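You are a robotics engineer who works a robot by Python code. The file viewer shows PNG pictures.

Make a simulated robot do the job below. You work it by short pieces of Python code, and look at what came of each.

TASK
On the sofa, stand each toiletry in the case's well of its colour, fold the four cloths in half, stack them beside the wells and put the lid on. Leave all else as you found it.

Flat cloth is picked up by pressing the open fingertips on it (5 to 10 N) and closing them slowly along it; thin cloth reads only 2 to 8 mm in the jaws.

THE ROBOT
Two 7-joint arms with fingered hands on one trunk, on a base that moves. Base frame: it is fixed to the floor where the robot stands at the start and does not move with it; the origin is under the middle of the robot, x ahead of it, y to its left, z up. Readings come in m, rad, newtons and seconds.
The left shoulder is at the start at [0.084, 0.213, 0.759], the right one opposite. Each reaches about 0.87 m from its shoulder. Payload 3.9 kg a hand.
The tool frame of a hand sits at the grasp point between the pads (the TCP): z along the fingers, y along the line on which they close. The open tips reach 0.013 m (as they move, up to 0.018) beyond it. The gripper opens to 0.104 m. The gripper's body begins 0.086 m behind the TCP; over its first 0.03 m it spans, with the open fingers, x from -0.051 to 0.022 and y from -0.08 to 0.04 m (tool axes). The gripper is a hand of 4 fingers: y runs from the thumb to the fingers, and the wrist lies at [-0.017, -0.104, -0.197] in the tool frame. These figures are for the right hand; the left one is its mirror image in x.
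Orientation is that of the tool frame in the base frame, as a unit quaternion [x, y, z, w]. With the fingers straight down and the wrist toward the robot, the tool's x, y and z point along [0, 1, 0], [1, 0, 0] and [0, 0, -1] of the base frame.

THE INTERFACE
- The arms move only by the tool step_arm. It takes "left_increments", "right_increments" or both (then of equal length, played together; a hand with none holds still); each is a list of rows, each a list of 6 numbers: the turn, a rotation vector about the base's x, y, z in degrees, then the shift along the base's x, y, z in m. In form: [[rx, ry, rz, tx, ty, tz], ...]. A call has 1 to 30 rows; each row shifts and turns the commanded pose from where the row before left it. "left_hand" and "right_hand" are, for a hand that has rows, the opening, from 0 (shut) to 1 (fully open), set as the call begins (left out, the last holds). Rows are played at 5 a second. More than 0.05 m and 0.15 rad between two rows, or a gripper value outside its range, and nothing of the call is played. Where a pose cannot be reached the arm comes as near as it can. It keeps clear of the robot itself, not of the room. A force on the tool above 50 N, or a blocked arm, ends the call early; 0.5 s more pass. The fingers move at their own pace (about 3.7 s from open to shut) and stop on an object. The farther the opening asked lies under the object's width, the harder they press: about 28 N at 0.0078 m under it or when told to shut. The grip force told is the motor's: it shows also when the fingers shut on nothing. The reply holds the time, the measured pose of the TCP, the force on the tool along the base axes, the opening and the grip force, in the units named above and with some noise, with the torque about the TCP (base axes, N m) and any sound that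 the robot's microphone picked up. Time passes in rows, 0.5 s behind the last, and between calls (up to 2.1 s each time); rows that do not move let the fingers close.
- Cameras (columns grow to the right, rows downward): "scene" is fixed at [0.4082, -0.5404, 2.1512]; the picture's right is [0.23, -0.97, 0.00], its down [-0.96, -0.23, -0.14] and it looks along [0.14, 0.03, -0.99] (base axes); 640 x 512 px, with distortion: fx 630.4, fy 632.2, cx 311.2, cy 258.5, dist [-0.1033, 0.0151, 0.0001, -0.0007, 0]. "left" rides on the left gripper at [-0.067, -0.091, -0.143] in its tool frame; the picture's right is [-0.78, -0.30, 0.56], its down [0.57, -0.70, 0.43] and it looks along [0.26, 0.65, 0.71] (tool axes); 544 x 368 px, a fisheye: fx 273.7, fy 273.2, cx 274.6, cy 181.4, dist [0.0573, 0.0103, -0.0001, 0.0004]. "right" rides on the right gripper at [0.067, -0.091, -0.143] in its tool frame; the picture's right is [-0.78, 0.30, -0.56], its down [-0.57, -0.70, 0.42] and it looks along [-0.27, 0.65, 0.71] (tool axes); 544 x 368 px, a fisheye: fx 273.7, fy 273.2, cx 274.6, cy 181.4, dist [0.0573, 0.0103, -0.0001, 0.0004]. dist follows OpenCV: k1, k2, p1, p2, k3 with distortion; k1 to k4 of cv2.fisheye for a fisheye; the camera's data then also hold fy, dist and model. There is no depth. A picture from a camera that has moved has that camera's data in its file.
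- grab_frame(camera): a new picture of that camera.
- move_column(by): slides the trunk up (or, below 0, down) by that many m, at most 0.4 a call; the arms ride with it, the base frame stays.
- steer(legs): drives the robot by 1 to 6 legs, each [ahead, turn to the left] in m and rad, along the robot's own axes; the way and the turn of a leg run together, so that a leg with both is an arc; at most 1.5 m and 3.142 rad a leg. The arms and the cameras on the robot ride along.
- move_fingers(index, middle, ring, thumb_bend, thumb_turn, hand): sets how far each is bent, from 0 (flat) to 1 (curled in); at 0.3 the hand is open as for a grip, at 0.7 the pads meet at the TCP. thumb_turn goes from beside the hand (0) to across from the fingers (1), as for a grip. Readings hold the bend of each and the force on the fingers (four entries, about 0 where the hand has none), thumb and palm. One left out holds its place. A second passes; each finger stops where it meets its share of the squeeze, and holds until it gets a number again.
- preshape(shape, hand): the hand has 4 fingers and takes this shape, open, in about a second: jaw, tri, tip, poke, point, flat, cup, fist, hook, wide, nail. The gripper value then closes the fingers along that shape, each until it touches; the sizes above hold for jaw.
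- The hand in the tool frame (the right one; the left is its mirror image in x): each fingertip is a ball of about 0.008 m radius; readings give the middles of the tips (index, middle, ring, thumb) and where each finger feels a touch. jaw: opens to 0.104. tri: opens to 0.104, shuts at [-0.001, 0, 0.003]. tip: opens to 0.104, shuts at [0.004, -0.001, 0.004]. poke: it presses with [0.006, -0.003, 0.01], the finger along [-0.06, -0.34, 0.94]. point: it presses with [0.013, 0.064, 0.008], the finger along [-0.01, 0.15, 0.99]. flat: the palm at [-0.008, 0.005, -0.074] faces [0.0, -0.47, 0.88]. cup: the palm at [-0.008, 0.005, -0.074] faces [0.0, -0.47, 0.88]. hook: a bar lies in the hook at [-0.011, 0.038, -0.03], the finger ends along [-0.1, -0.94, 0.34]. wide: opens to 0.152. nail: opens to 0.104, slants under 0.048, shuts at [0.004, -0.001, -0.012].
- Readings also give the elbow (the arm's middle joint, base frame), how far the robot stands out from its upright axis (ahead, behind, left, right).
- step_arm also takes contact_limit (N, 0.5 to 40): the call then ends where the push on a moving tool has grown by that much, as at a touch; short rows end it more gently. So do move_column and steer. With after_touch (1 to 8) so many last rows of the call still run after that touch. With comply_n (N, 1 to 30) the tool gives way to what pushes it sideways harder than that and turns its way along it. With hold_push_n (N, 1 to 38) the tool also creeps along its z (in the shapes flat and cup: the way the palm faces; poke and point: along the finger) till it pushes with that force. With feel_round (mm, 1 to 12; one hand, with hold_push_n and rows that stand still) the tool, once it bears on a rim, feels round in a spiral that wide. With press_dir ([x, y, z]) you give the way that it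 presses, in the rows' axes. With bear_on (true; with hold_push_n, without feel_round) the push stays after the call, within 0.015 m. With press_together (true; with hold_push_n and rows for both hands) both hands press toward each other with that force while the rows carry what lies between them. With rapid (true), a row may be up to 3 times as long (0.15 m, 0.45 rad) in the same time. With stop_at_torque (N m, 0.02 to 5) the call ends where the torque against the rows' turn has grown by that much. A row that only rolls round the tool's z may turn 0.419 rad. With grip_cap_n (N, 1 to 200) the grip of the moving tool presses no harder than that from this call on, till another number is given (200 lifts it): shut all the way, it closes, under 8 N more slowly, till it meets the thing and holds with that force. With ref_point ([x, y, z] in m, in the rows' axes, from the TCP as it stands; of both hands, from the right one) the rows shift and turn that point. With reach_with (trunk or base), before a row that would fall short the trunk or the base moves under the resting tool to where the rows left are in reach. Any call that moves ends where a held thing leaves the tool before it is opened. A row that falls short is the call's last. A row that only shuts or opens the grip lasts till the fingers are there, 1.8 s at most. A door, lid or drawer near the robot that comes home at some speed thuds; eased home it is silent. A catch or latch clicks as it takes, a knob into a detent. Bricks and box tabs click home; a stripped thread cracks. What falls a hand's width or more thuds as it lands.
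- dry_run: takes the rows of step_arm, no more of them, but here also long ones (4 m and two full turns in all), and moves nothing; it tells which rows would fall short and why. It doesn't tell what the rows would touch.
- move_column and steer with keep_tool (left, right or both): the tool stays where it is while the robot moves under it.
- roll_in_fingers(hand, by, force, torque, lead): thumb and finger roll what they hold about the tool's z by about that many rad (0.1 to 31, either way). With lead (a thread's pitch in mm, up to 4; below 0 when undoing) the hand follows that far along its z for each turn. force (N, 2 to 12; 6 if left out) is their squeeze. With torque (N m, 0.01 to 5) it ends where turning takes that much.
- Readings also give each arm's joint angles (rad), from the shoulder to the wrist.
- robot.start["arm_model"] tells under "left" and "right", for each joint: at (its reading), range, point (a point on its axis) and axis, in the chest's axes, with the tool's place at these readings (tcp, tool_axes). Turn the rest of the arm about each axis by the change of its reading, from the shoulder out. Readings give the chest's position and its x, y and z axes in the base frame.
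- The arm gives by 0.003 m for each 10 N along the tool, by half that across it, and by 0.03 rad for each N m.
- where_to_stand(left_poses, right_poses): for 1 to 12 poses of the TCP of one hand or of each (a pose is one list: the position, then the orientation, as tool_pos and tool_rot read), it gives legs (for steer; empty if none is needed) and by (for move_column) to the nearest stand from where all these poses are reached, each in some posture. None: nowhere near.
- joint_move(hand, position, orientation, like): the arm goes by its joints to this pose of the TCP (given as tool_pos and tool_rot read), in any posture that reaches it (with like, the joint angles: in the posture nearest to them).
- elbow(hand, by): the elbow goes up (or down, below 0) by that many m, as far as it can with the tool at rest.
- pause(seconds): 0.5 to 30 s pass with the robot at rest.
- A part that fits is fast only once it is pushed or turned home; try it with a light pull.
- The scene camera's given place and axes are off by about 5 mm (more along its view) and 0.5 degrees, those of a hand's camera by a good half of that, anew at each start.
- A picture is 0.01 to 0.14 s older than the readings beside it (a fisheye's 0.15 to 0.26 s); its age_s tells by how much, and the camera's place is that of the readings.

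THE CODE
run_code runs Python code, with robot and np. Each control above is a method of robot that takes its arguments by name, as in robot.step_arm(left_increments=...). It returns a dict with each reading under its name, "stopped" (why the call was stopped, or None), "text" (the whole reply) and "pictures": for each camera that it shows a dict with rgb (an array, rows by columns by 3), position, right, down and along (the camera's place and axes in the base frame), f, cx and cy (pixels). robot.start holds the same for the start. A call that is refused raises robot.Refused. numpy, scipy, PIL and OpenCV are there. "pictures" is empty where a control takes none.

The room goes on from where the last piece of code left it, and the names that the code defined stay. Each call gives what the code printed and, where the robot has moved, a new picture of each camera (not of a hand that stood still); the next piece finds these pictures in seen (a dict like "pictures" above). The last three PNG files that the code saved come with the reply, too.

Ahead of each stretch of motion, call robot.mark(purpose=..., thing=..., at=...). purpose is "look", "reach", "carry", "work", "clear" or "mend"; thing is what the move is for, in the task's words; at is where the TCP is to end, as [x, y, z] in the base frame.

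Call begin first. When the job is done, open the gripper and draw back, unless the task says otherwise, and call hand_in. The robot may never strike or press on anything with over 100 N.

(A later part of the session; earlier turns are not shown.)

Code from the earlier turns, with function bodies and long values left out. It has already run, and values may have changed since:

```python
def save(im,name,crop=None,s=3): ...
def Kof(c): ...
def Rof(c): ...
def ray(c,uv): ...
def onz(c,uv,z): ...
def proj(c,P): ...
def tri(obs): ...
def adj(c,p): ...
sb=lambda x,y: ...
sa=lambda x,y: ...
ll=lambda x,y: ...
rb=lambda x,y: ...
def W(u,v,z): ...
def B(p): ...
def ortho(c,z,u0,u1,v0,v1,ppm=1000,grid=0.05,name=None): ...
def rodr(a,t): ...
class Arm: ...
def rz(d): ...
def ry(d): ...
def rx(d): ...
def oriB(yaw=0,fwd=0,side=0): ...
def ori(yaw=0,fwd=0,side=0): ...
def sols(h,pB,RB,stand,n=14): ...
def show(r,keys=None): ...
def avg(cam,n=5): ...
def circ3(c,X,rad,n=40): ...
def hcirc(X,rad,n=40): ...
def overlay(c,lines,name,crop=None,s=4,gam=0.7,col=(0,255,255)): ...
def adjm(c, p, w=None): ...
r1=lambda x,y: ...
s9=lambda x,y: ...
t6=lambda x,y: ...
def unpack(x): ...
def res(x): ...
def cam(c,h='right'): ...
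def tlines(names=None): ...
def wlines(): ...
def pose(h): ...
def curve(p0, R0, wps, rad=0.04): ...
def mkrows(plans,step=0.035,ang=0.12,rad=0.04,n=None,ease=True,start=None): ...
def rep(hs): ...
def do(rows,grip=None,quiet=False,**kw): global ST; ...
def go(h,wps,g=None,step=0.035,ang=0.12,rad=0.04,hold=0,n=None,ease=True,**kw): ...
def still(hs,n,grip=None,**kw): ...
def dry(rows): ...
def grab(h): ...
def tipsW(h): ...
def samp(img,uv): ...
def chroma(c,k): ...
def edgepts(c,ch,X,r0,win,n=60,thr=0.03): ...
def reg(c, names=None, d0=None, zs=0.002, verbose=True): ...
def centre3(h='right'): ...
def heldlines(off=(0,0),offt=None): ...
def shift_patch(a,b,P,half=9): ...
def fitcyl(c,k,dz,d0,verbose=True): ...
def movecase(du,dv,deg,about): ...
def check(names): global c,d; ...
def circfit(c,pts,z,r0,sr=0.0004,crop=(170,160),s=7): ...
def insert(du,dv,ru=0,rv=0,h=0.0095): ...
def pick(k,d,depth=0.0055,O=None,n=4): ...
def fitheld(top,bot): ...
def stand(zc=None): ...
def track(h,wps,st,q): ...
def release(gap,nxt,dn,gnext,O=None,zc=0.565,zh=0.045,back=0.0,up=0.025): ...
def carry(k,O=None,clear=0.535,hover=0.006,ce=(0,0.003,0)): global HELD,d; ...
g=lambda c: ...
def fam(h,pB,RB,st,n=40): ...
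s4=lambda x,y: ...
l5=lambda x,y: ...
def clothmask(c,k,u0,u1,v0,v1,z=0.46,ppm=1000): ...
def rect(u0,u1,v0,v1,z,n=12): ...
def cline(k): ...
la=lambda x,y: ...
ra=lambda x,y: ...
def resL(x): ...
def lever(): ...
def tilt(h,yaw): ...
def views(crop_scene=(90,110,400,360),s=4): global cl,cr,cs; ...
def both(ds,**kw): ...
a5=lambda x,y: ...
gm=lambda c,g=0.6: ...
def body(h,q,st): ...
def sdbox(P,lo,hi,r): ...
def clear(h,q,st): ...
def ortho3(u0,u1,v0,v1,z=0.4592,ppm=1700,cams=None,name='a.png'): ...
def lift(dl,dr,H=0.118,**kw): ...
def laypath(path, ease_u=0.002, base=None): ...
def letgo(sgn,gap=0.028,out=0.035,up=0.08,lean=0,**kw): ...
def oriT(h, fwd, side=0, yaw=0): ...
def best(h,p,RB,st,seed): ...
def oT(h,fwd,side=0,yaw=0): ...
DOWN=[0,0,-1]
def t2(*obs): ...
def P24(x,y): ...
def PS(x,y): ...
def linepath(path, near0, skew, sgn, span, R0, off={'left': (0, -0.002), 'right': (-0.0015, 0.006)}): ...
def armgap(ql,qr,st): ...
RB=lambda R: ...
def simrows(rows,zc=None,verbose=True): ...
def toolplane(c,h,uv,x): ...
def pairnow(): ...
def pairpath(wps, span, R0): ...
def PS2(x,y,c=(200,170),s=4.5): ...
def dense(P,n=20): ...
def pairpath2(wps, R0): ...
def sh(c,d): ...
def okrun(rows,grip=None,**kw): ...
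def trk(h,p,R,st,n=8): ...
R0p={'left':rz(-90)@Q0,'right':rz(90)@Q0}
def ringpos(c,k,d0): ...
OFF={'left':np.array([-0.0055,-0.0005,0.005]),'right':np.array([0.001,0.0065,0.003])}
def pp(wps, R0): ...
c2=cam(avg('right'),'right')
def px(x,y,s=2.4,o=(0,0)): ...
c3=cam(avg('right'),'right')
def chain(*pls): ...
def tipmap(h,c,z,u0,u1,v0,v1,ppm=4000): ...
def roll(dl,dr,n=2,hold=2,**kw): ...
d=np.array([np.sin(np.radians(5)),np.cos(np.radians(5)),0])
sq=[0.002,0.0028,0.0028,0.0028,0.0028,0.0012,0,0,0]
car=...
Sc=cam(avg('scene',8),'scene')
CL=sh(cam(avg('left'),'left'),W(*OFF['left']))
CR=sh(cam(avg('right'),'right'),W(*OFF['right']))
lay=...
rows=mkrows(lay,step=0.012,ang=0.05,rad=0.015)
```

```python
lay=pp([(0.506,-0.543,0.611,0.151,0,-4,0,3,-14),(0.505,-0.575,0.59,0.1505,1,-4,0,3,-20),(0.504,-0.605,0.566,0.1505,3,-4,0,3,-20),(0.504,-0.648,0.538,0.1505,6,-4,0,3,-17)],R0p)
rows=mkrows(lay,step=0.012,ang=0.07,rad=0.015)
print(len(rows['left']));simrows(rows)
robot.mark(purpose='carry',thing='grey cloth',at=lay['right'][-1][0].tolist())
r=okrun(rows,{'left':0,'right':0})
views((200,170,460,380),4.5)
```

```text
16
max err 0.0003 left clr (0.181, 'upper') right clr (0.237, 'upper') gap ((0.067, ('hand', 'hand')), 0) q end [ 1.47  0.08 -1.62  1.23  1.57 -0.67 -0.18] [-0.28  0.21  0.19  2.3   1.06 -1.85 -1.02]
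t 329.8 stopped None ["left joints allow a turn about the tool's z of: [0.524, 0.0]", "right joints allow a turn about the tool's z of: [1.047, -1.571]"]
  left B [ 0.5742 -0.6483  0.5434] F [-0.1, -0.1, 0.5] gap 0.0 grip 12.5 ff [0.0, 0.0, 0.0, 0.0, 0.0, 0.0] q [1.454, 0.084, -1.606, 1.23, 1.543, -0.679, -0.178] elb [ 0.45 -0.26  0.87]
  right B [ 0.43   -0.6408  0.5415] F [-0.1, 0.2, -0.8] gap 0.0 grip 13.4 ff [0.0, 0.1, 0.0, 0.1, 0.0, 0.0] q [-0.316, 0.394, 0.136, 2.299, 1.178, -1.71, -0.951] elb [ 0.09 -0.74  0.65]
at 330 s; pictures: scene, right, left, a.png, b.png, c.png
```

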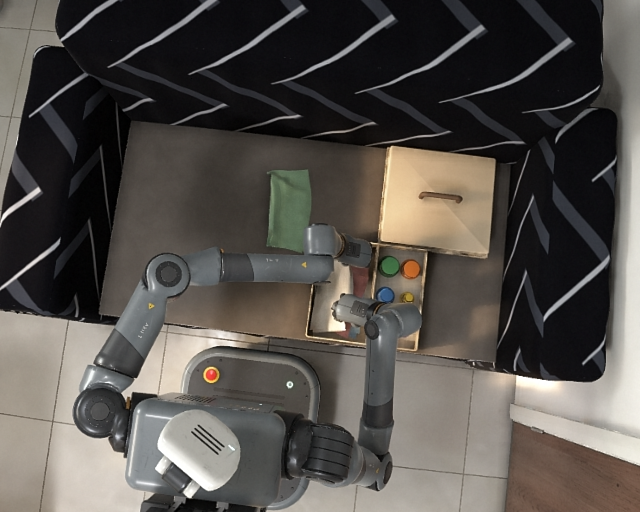

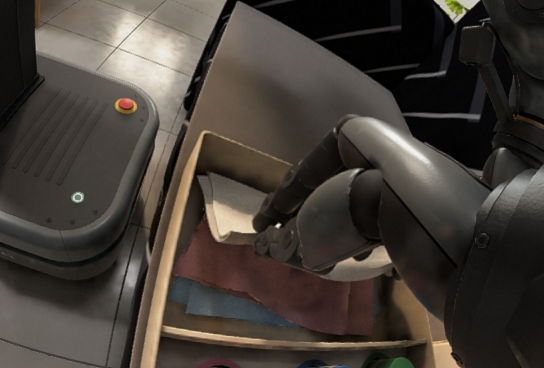

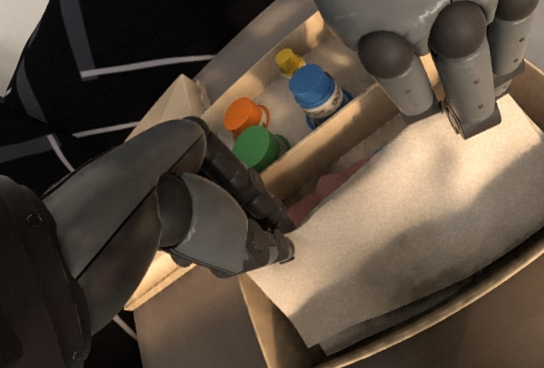

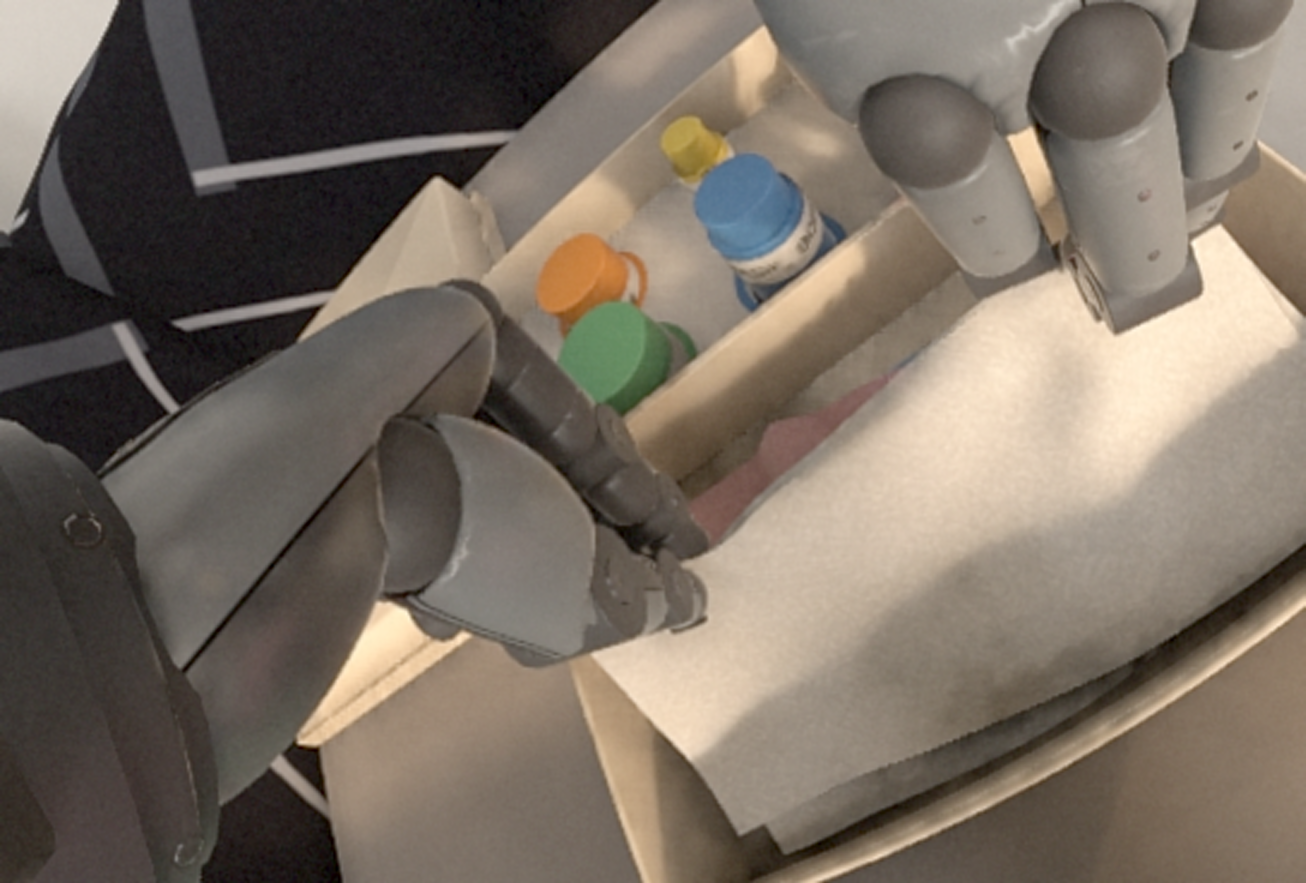

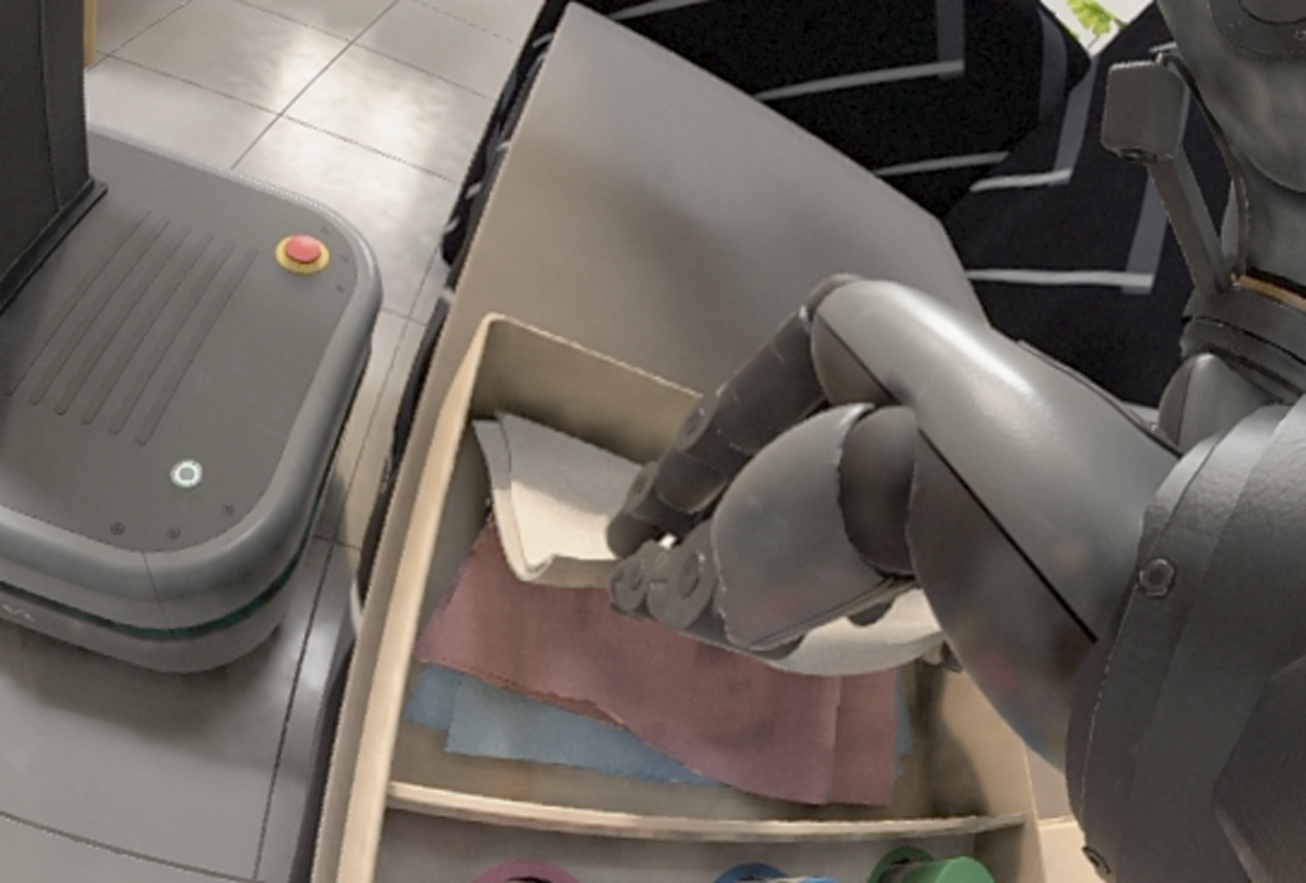

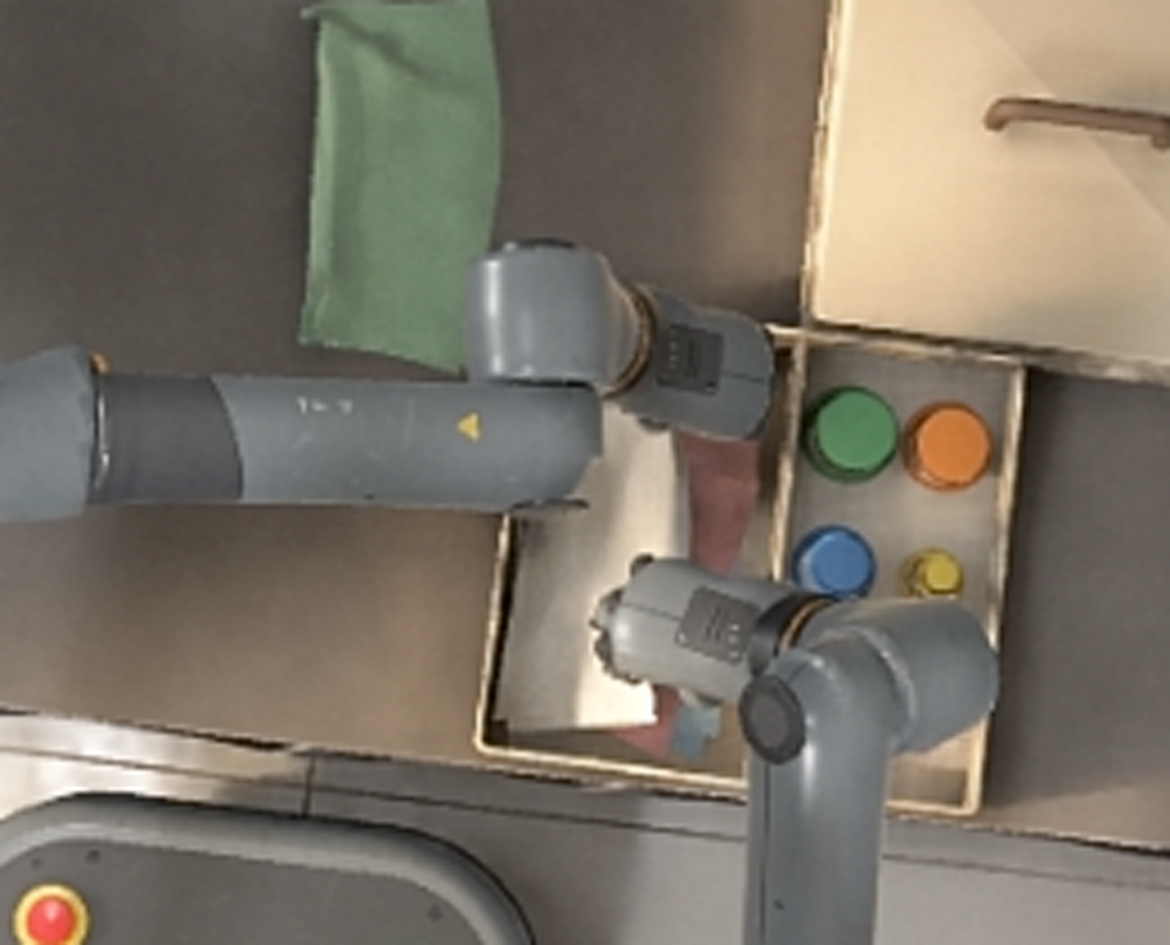

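```python
lay=pp([(0.504,-0.665,0.529,0.151,5,-4,0,3,-13),(0.504,-0.676,0.523,0.151,3,-4,0,3,-10)],R0p)
rows=mkrows(lay,step=0.009,ang=0.04,rad=0.01)
print(len(rows['left']));simrows(rows)
robot.mark(purpose='carry',thing='grey cloth',at=lay['right'][-1][0].tolist())
r=okrun(rows,{'left':0,'right':0})
views((200,170,460,380),4.5)
```

```text
5
max err 0.0002 left clr (0.249, 'upper') right clr (0.243, 'wrist') gap ((0.067, ('hand', 'hand')), 0) q end [ 1.41 -0.03 -1.59  1.08  1.57 -0.65 -0.26] [-0.29  0.45  0.15  2.22  1.21 -1.74 -1.09]
t 331.3 stopped None ["left joints allow a turn about the tool's z of: [0.349, 0.0]", "right joints allow a turn about the tool's z of: [1.571, -1.396]"]
  left B [ 0.5736 -0.6759  0.5279] F [-0.1, 0.2, 0.4] gap 0.0 grip 12.8 ff [0.0, 0.1, 0.0, 0.1, 0.1, 0.0] q [1.424, -0.028, -1.597, 1.077, 1.587, -0.644, -0.255] elb [ 0.43 -0.29  0.85]
  right B [ 0.4292 -0.6699  0.5254] F [0.1, 0.3, -0.5] gap 0.0 grip 13.7 ff [0.0, 0.0, 0.0, 0.1, 0.1, 0.0] q [-0.309, 0.51, 0.136, 2.224, 1.248, -1.695, -1.077] elb [ 0.09 -0.77  0.66]
at 331 s; pictures: scene, right, left, a.png, b.png, c.png
```

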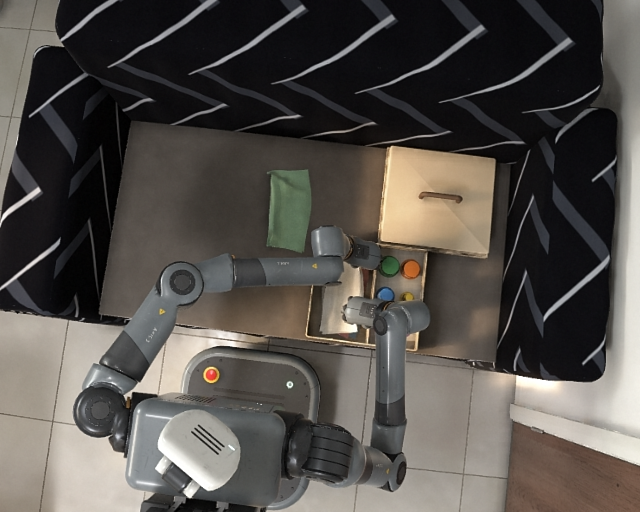

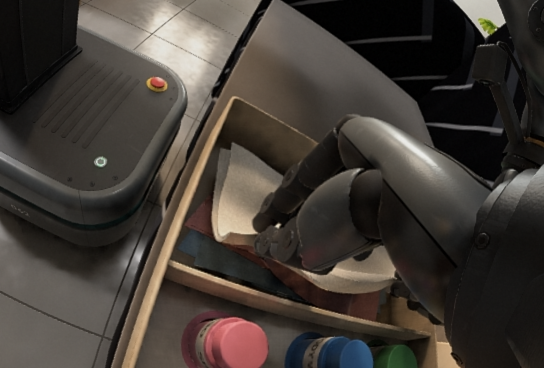

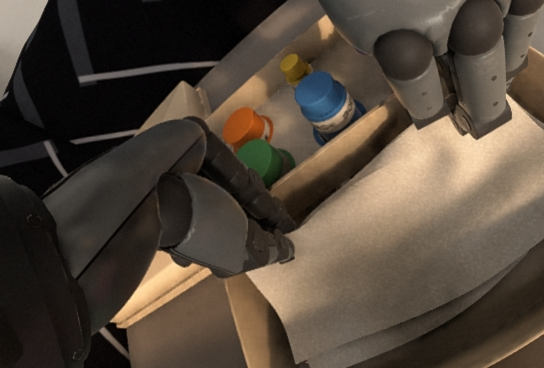

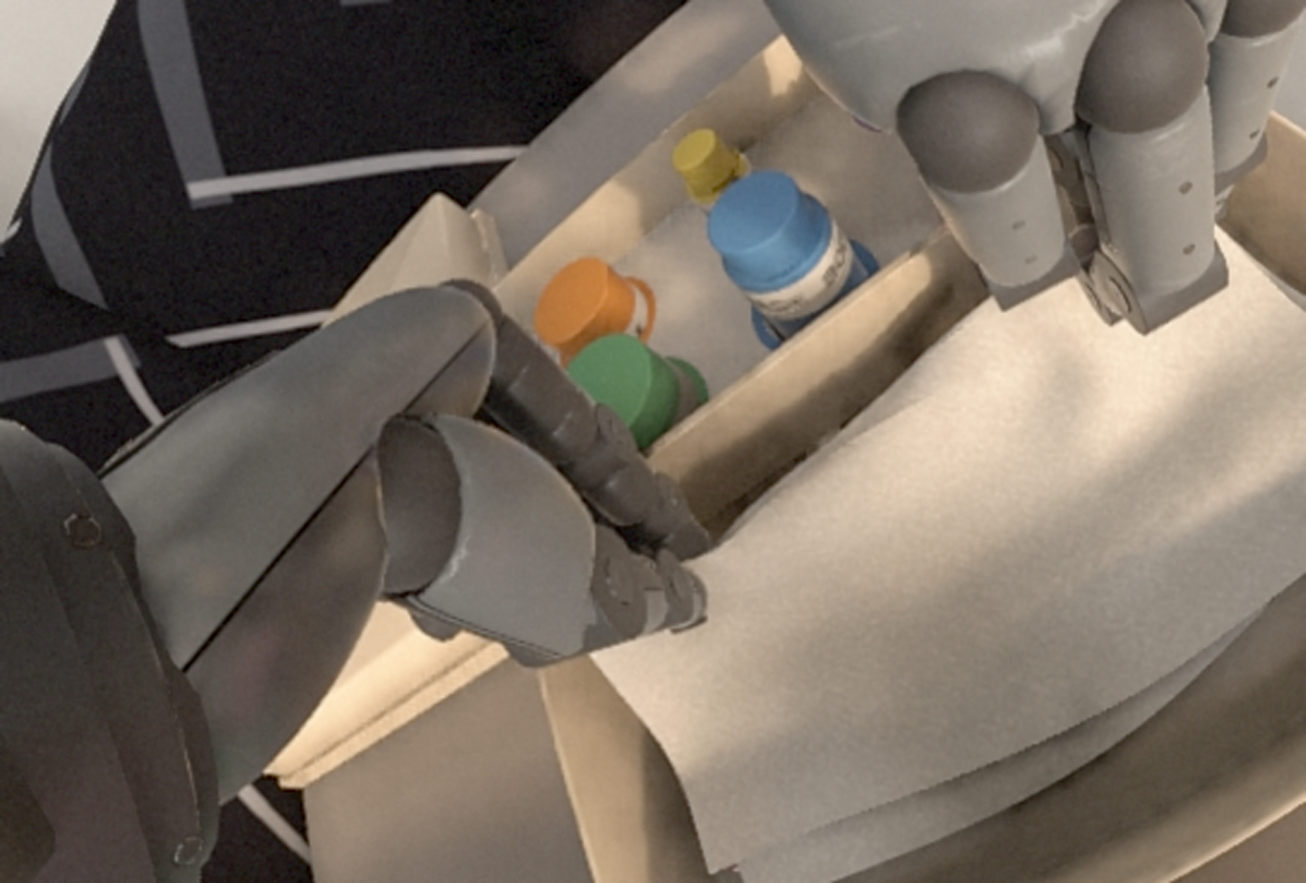

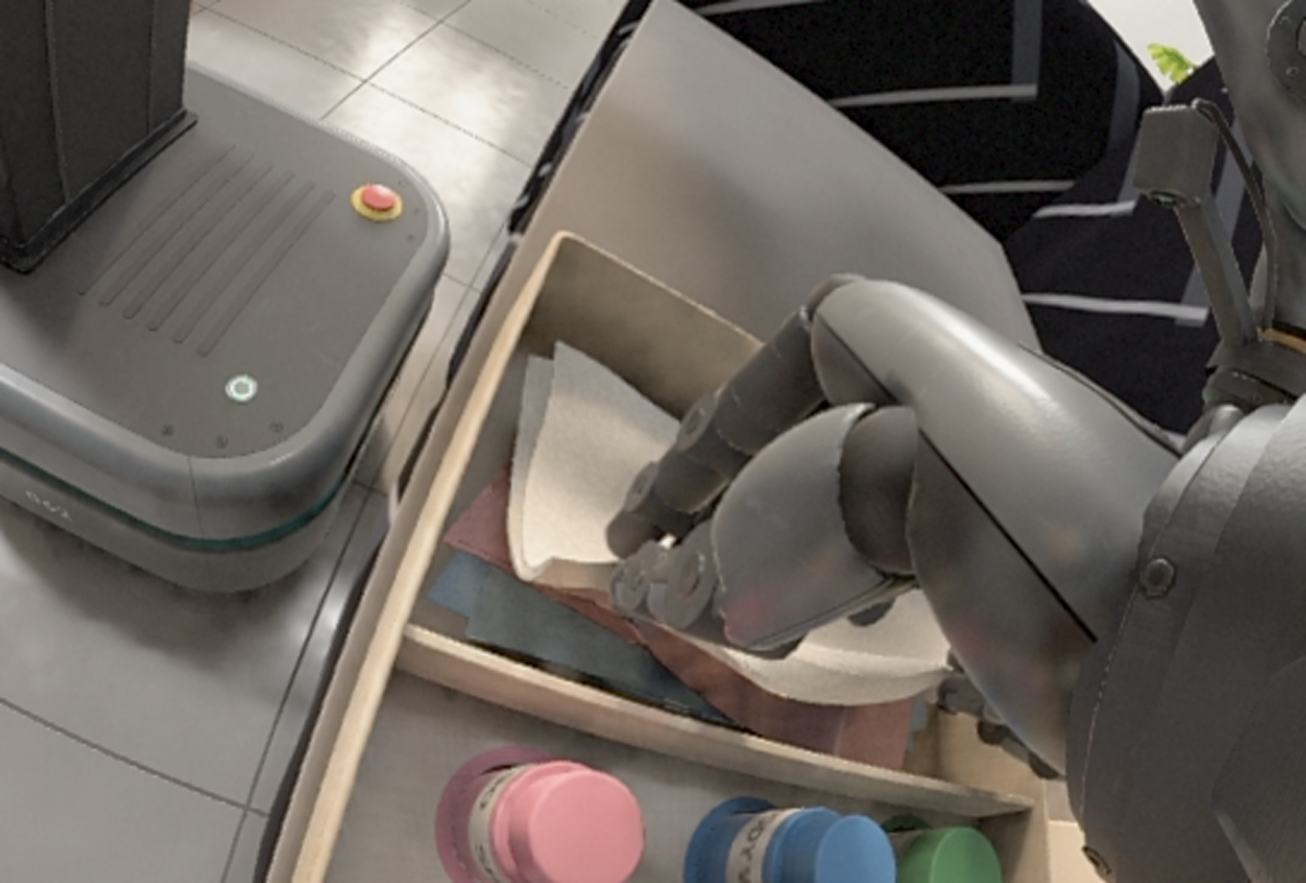

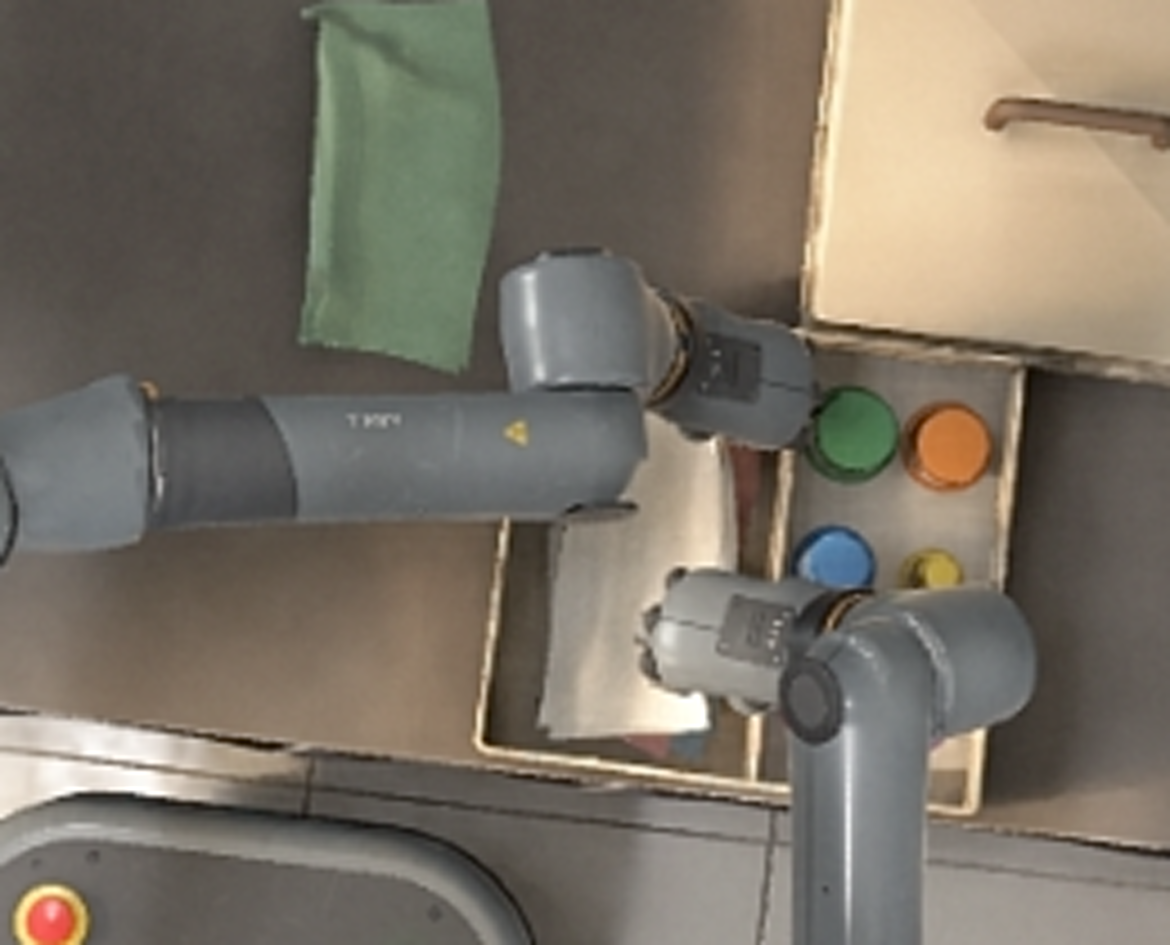

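```python
robot.mark(purpose='clear',thing='grey cloth',at=W(0.429,-0.67,0.58).tolist())
g=0.019/0.104
r=both([(0,0,0),(0,0,0),(0,0,0.0005),(0,0,0.001),(0,0,0.001)],grip={'left':g,'right':g})
views((200,170,460,380),4.5)
```

```text
t 333.2 stopped None ["left joints allow a turn about the tool's z of: [0.349, 0.0]", "right joints allow a turn about the tool's z of: [1.571, -1.396]"]
  left B [ 0.5738 -0.6762  0.5296] F [-0.1, 0.0, 0.3] gap 0.0194 grip 0.1 ff [0.0, 0.0, 0.1, 0.1, 0.0, 0.1] q [1.428, -0.024, -1.593, 1.08, 1.585, -0.646, -0.251] elb [ 0.43 -0.29  0.85]
  right B [ 0.4293 -0.6703  0.5283] F [-0.2, 0.1, -0.5] gap 0.0205 grip 0.1 ff [0.0, 0.1, 0.1, 0.1, 0.0, 0.0] q [-0.307, 0.511, 0.141, 2.231, 1.253, -1.698, -1.072] elb [ 0.09 -0.77  0.66]
at 333 s; pictures: scene, right, left, a.png, b.png, c.png
```

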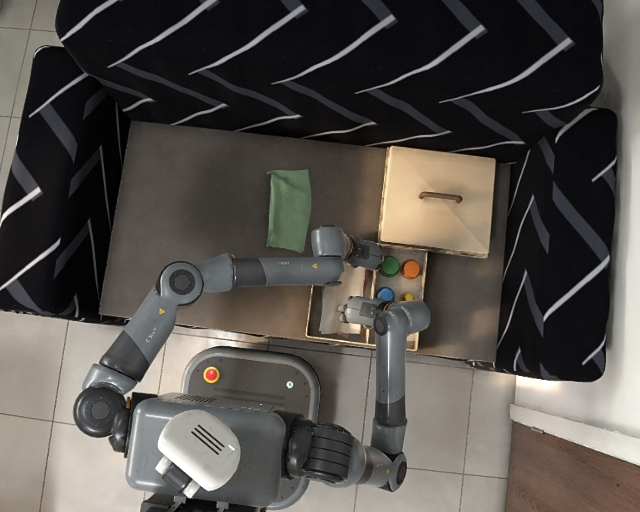

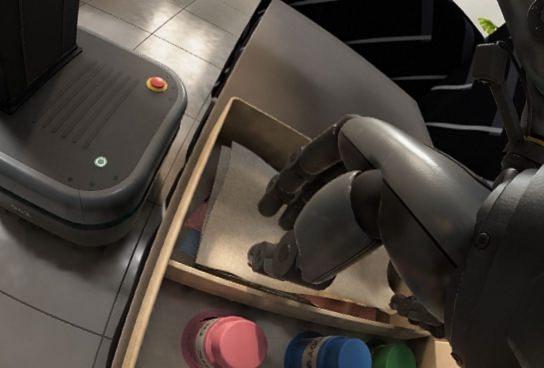

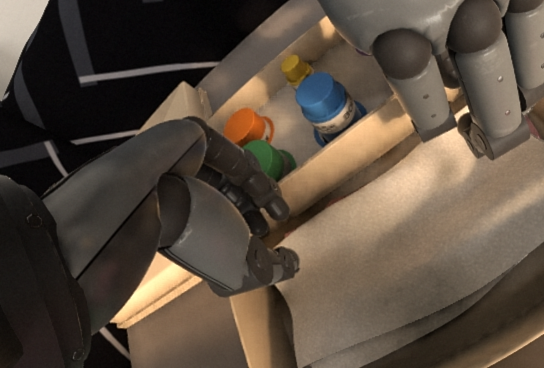

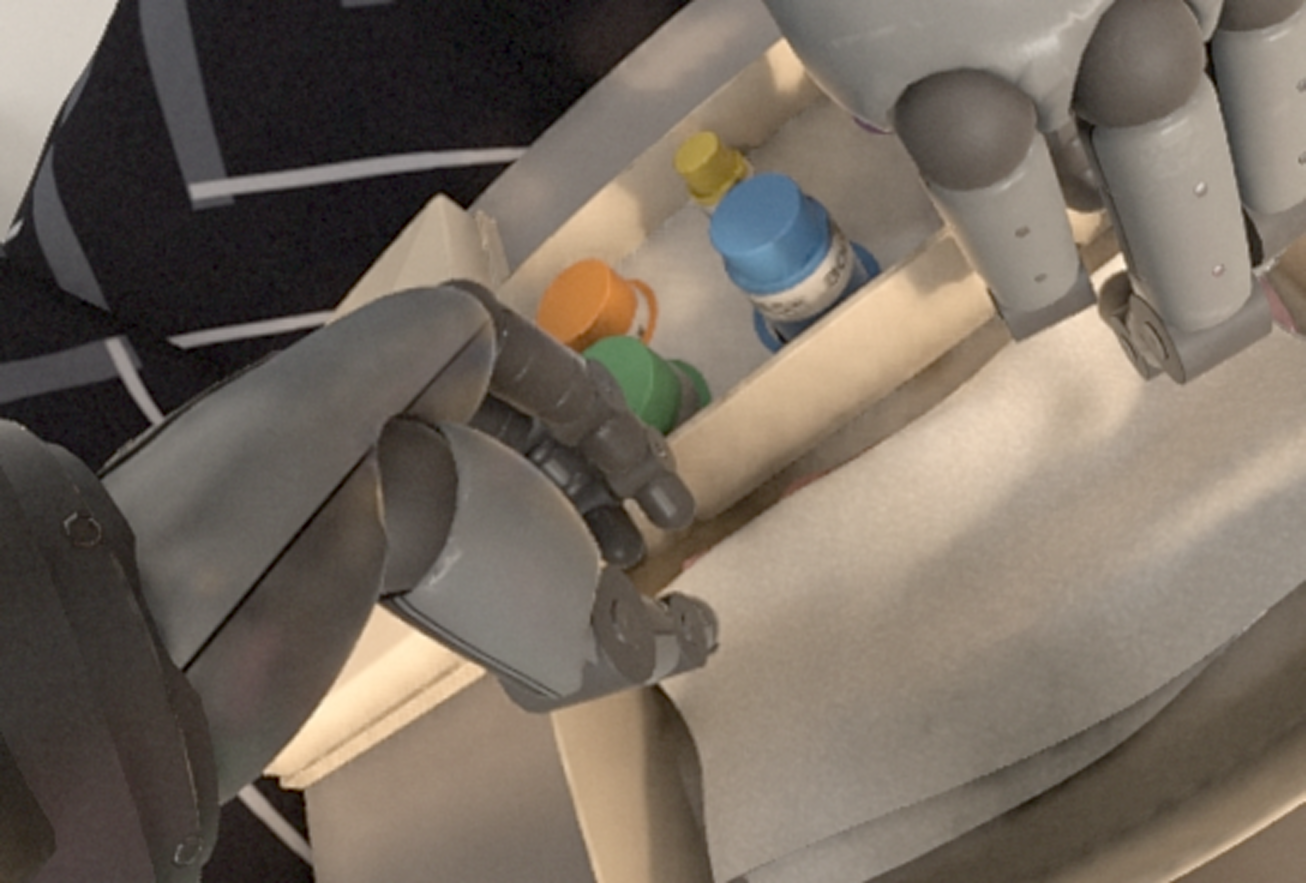

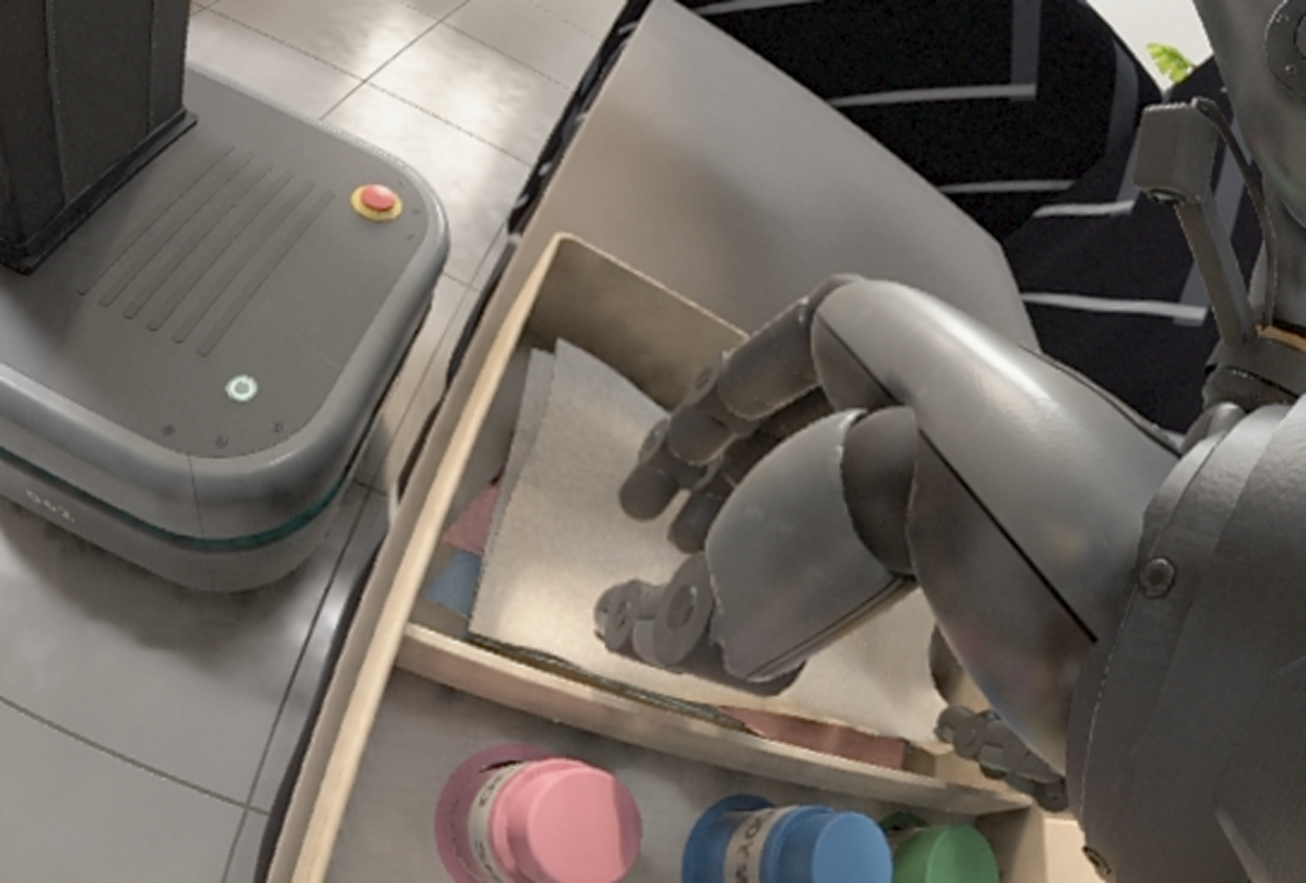

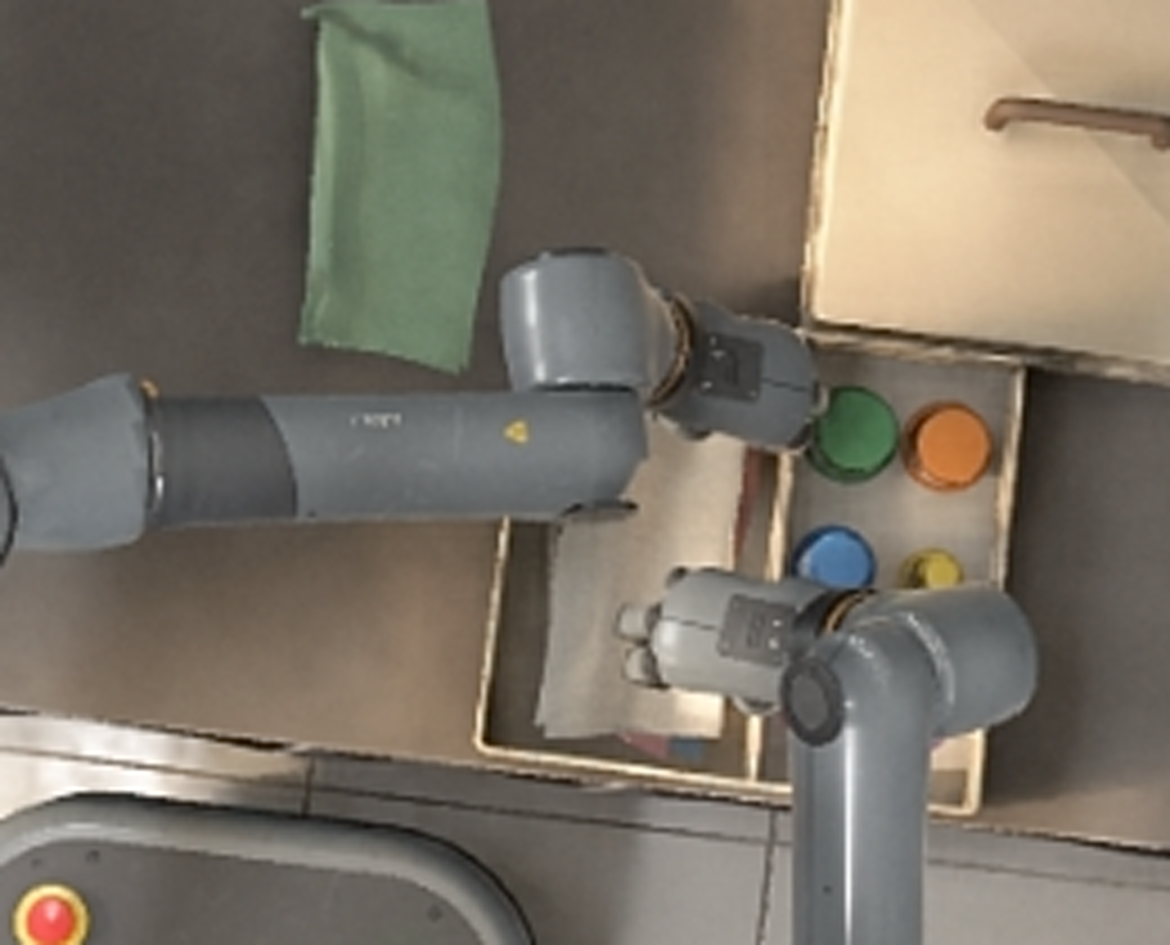

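```python
Sc=cam(avg('scene',10),'scene')
ortho3(0.57,0.85,-0.56,-0.36,z=0.464,ppm=2600,cams=(Sc,c3,c2),name='a.png')
overlay(c3,[],'b.png',(130,0,290,120),8,0.6)
for zc in(0.72,0.75,0.78,0.81,0.84):
    st=stand(zc);o=[]
    for u,yaw,ft in((0.775,-81,2),(0.775,-81,4),(0.775,-75,4),(0.785,-81,4),(0.785,-75,4)):
        q,e,el=trk('left',(u,-0.405,0.476),oriB(yaw,ft,0),st,10);o.append((round(float(np.ravel(e)[0]),4),round(float(q[3]),2)))
    q2,e2,el=trk('right',(0.635,-0.42,0.473),oriB(97,0,0),st,10)
    print(zc,o,'right',np.round(e2,4),q2.round(2))
```

```text
0.72 [(0.0002, 1.0), (0.0002, 1.06), (0.0001, 1.15), (0.0003, 0.97), (0.0002, 1.07)] right 0.0 [ 0.73  0.36 -0.41  1.68  1.23 -1.68 -0.77]
0.75 [(0.0003, 0.96), (0.0002, 1.02), (0.0002, 1.12), (0.0, 0.92), (0.0002, 1.04)] right 0.0 [ 0.68  0.34 -0.42  1.65  1.19 -1.65 -0.82]
0.78 [(0.0, 0.9), (0.0003, 0.97), (0.0002, 1.07), (0.0001, 0.86), (0.0003, 0.98)] right 0.0001 [ 0.64  0.32 -0.43  1.61  1.15 -1.62 -0.87]
0.81 [(0.0001, 0.81), (0.0001, 0.89), (0.0003, 1.01), (0.0001, 0.77), (0.0001, 0.91)] right 0.0001 [ 0.61  0.29 -0.44  1.57  1.11 -1.58 -0.93]
0.84 [(0.0003, 0.69), (0.0001, 0.79), (0.0, 0.92), (0.0002, 0.62), (0.0001, 0.8)] right 0.0001 [ 0.58  0.27 -0.45  1.51  1.07 -1.54 -0.99]
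at 333 s; pictures: a.png, b.png
```

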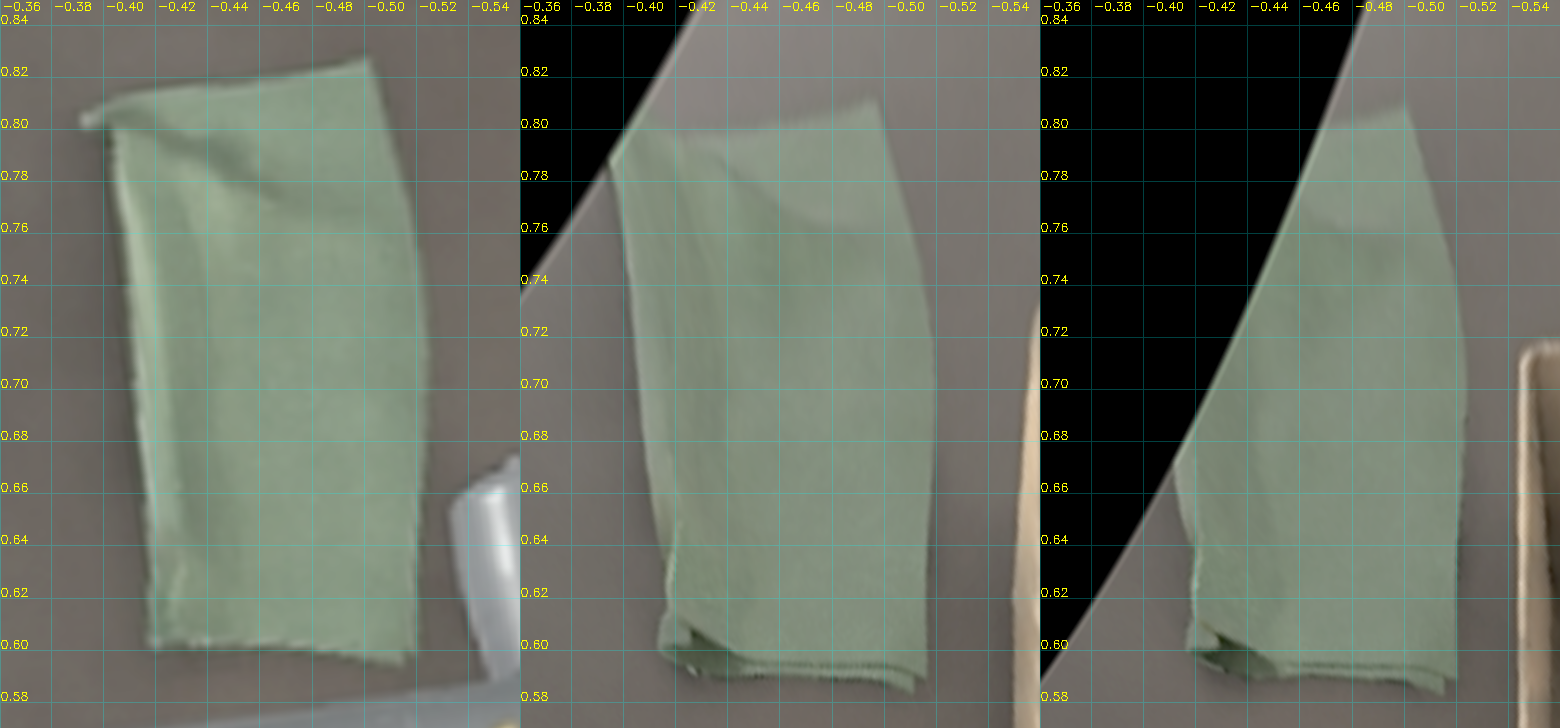

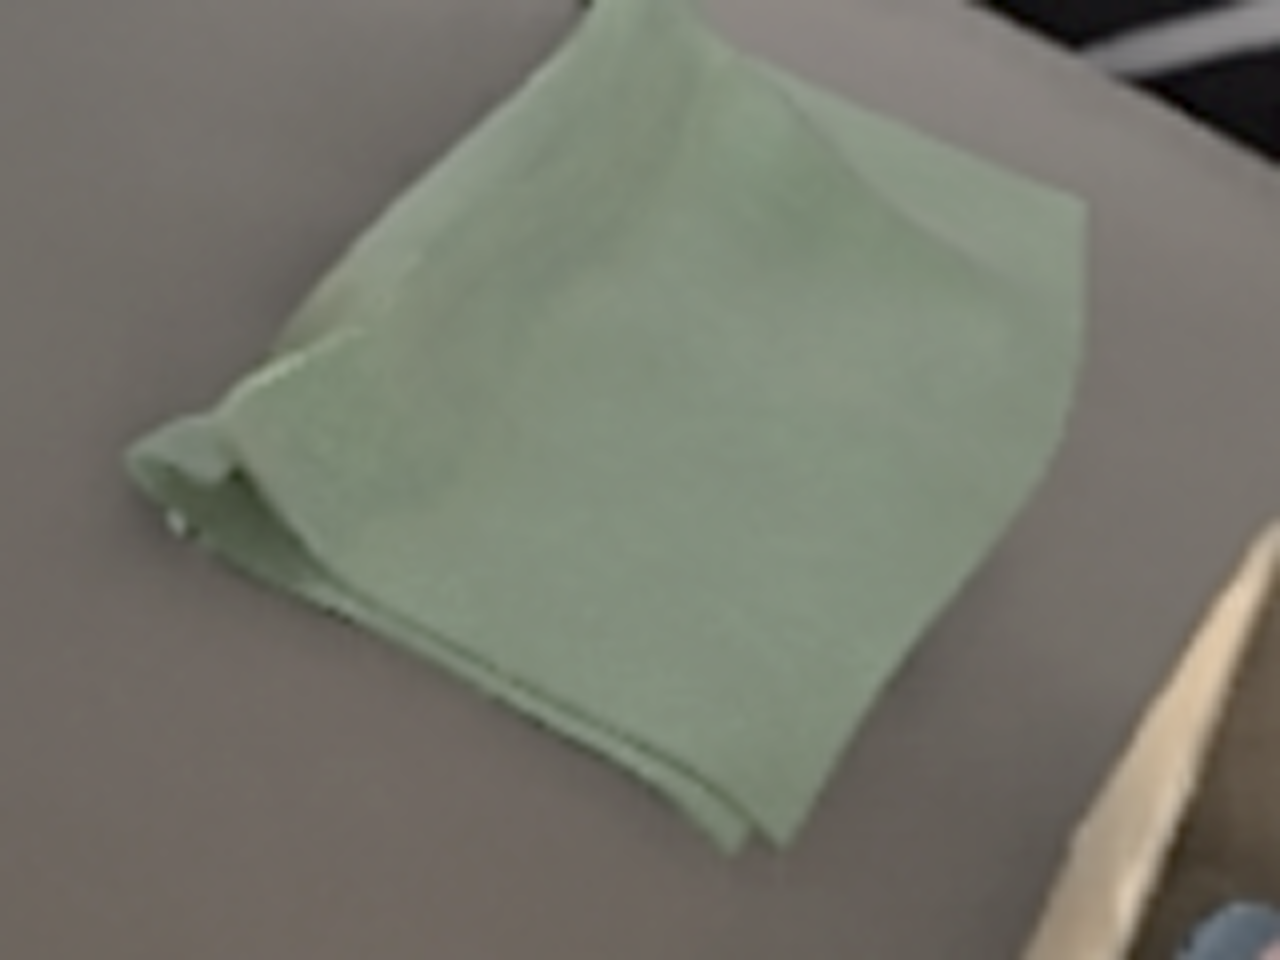

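```python
for zc in(0.86,0.88,0.91):
    st=stand(zc);o=[]
    for u,yaw,ft in((0.77,-83,2),(0.77,-81,4),(0.77,-75,4),(0.785,-81,4),(0.785,-75,4)):
        q,e,el=trk('left',(u,-0.425,0.474),oriB(yaw,ft,0),st,10);o.append((round(float(np.ravel(e)[0]),4),round(float(q[3]),2)))
    print(zc,o)
for u,yaw,ft in((0.77,-81,4),(0.78,-81,4),(0.77,-75,4),(0.78,-75,4)):
    pl={'left':[(W(0.59,-0.66,0.575),ori(-90,3,0)),(W(0.72,-0.48,0.575),ori(yaw,ft,0)),(W(u,-0.425,0.53),ori(yaw,ft,0)),(W(u,-0.425,0.472),ori(yaw,ft,0))],
        'right':[(W(0.445,-0.655,0.575),ori(82,-3,0)),(W(0.58,-0.49,0.575),ori(92,0,0)),(W(0.636,-0.43,0.53),ori(94,0,0)),(W(0.636,-0.43,0.47),ori(94,0,0))]}
    rows=mkrows(pl,step=0.035,ang=0.12,rad=0.03)
    print(u,yaw,ft,len(rows['left']),robot.dry_run(left_increments=rows['left'],right_increments=rows['right'])['text'].split('\nleft fingertips')[0])
```

```text
0.86 [(0.0003, 0.36), (0.0002, 0.69), (0.0001, 0.85), (0.0037, 0.36), (0.0002, 0.61)]
0.88 [(0.0056, 0.36), (0.0002, 0.53), (0.0002, 0.75), (0.0092, 0.36), (0.0011, 0.36)]
0.91 [(0.0189, 0.21), (0.007, 0.36), (0.0003, 0.47), (0.0274, 0.16), (0.0105, 0.39)]
0.77 -81 4 14 left hand would fall short: row 13, 14 (row 13: the arm is stretched; short by 0.009 m and 0.0 rad; the last pose is in reach with the trunk moved by -0.05 m; with reach_with the robot looks for a place from which the rows are in reach)
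0.78 -81 4 14 left hand would fall short: row 13, 14 (row 13: the arm is stretched; short by 0.032 m and 0.0 rad; the last pose is in reach with the trunk moved by -0.05 m; with reach_with the robot looks for a place from which the rows are in reach)
0.77 -75 4 14 every row is in reach
0.78 -75 4 14 left hand would fall short: row 13, 14 (row 13: the arm is stretched; short by 0.008 m and 0.0 rad; the last pose is in reach with the trunk moved by -0.05 m; with reach_with the robot looks for a place from which the rows are in reach)
at 333 s; pictures: scene
```

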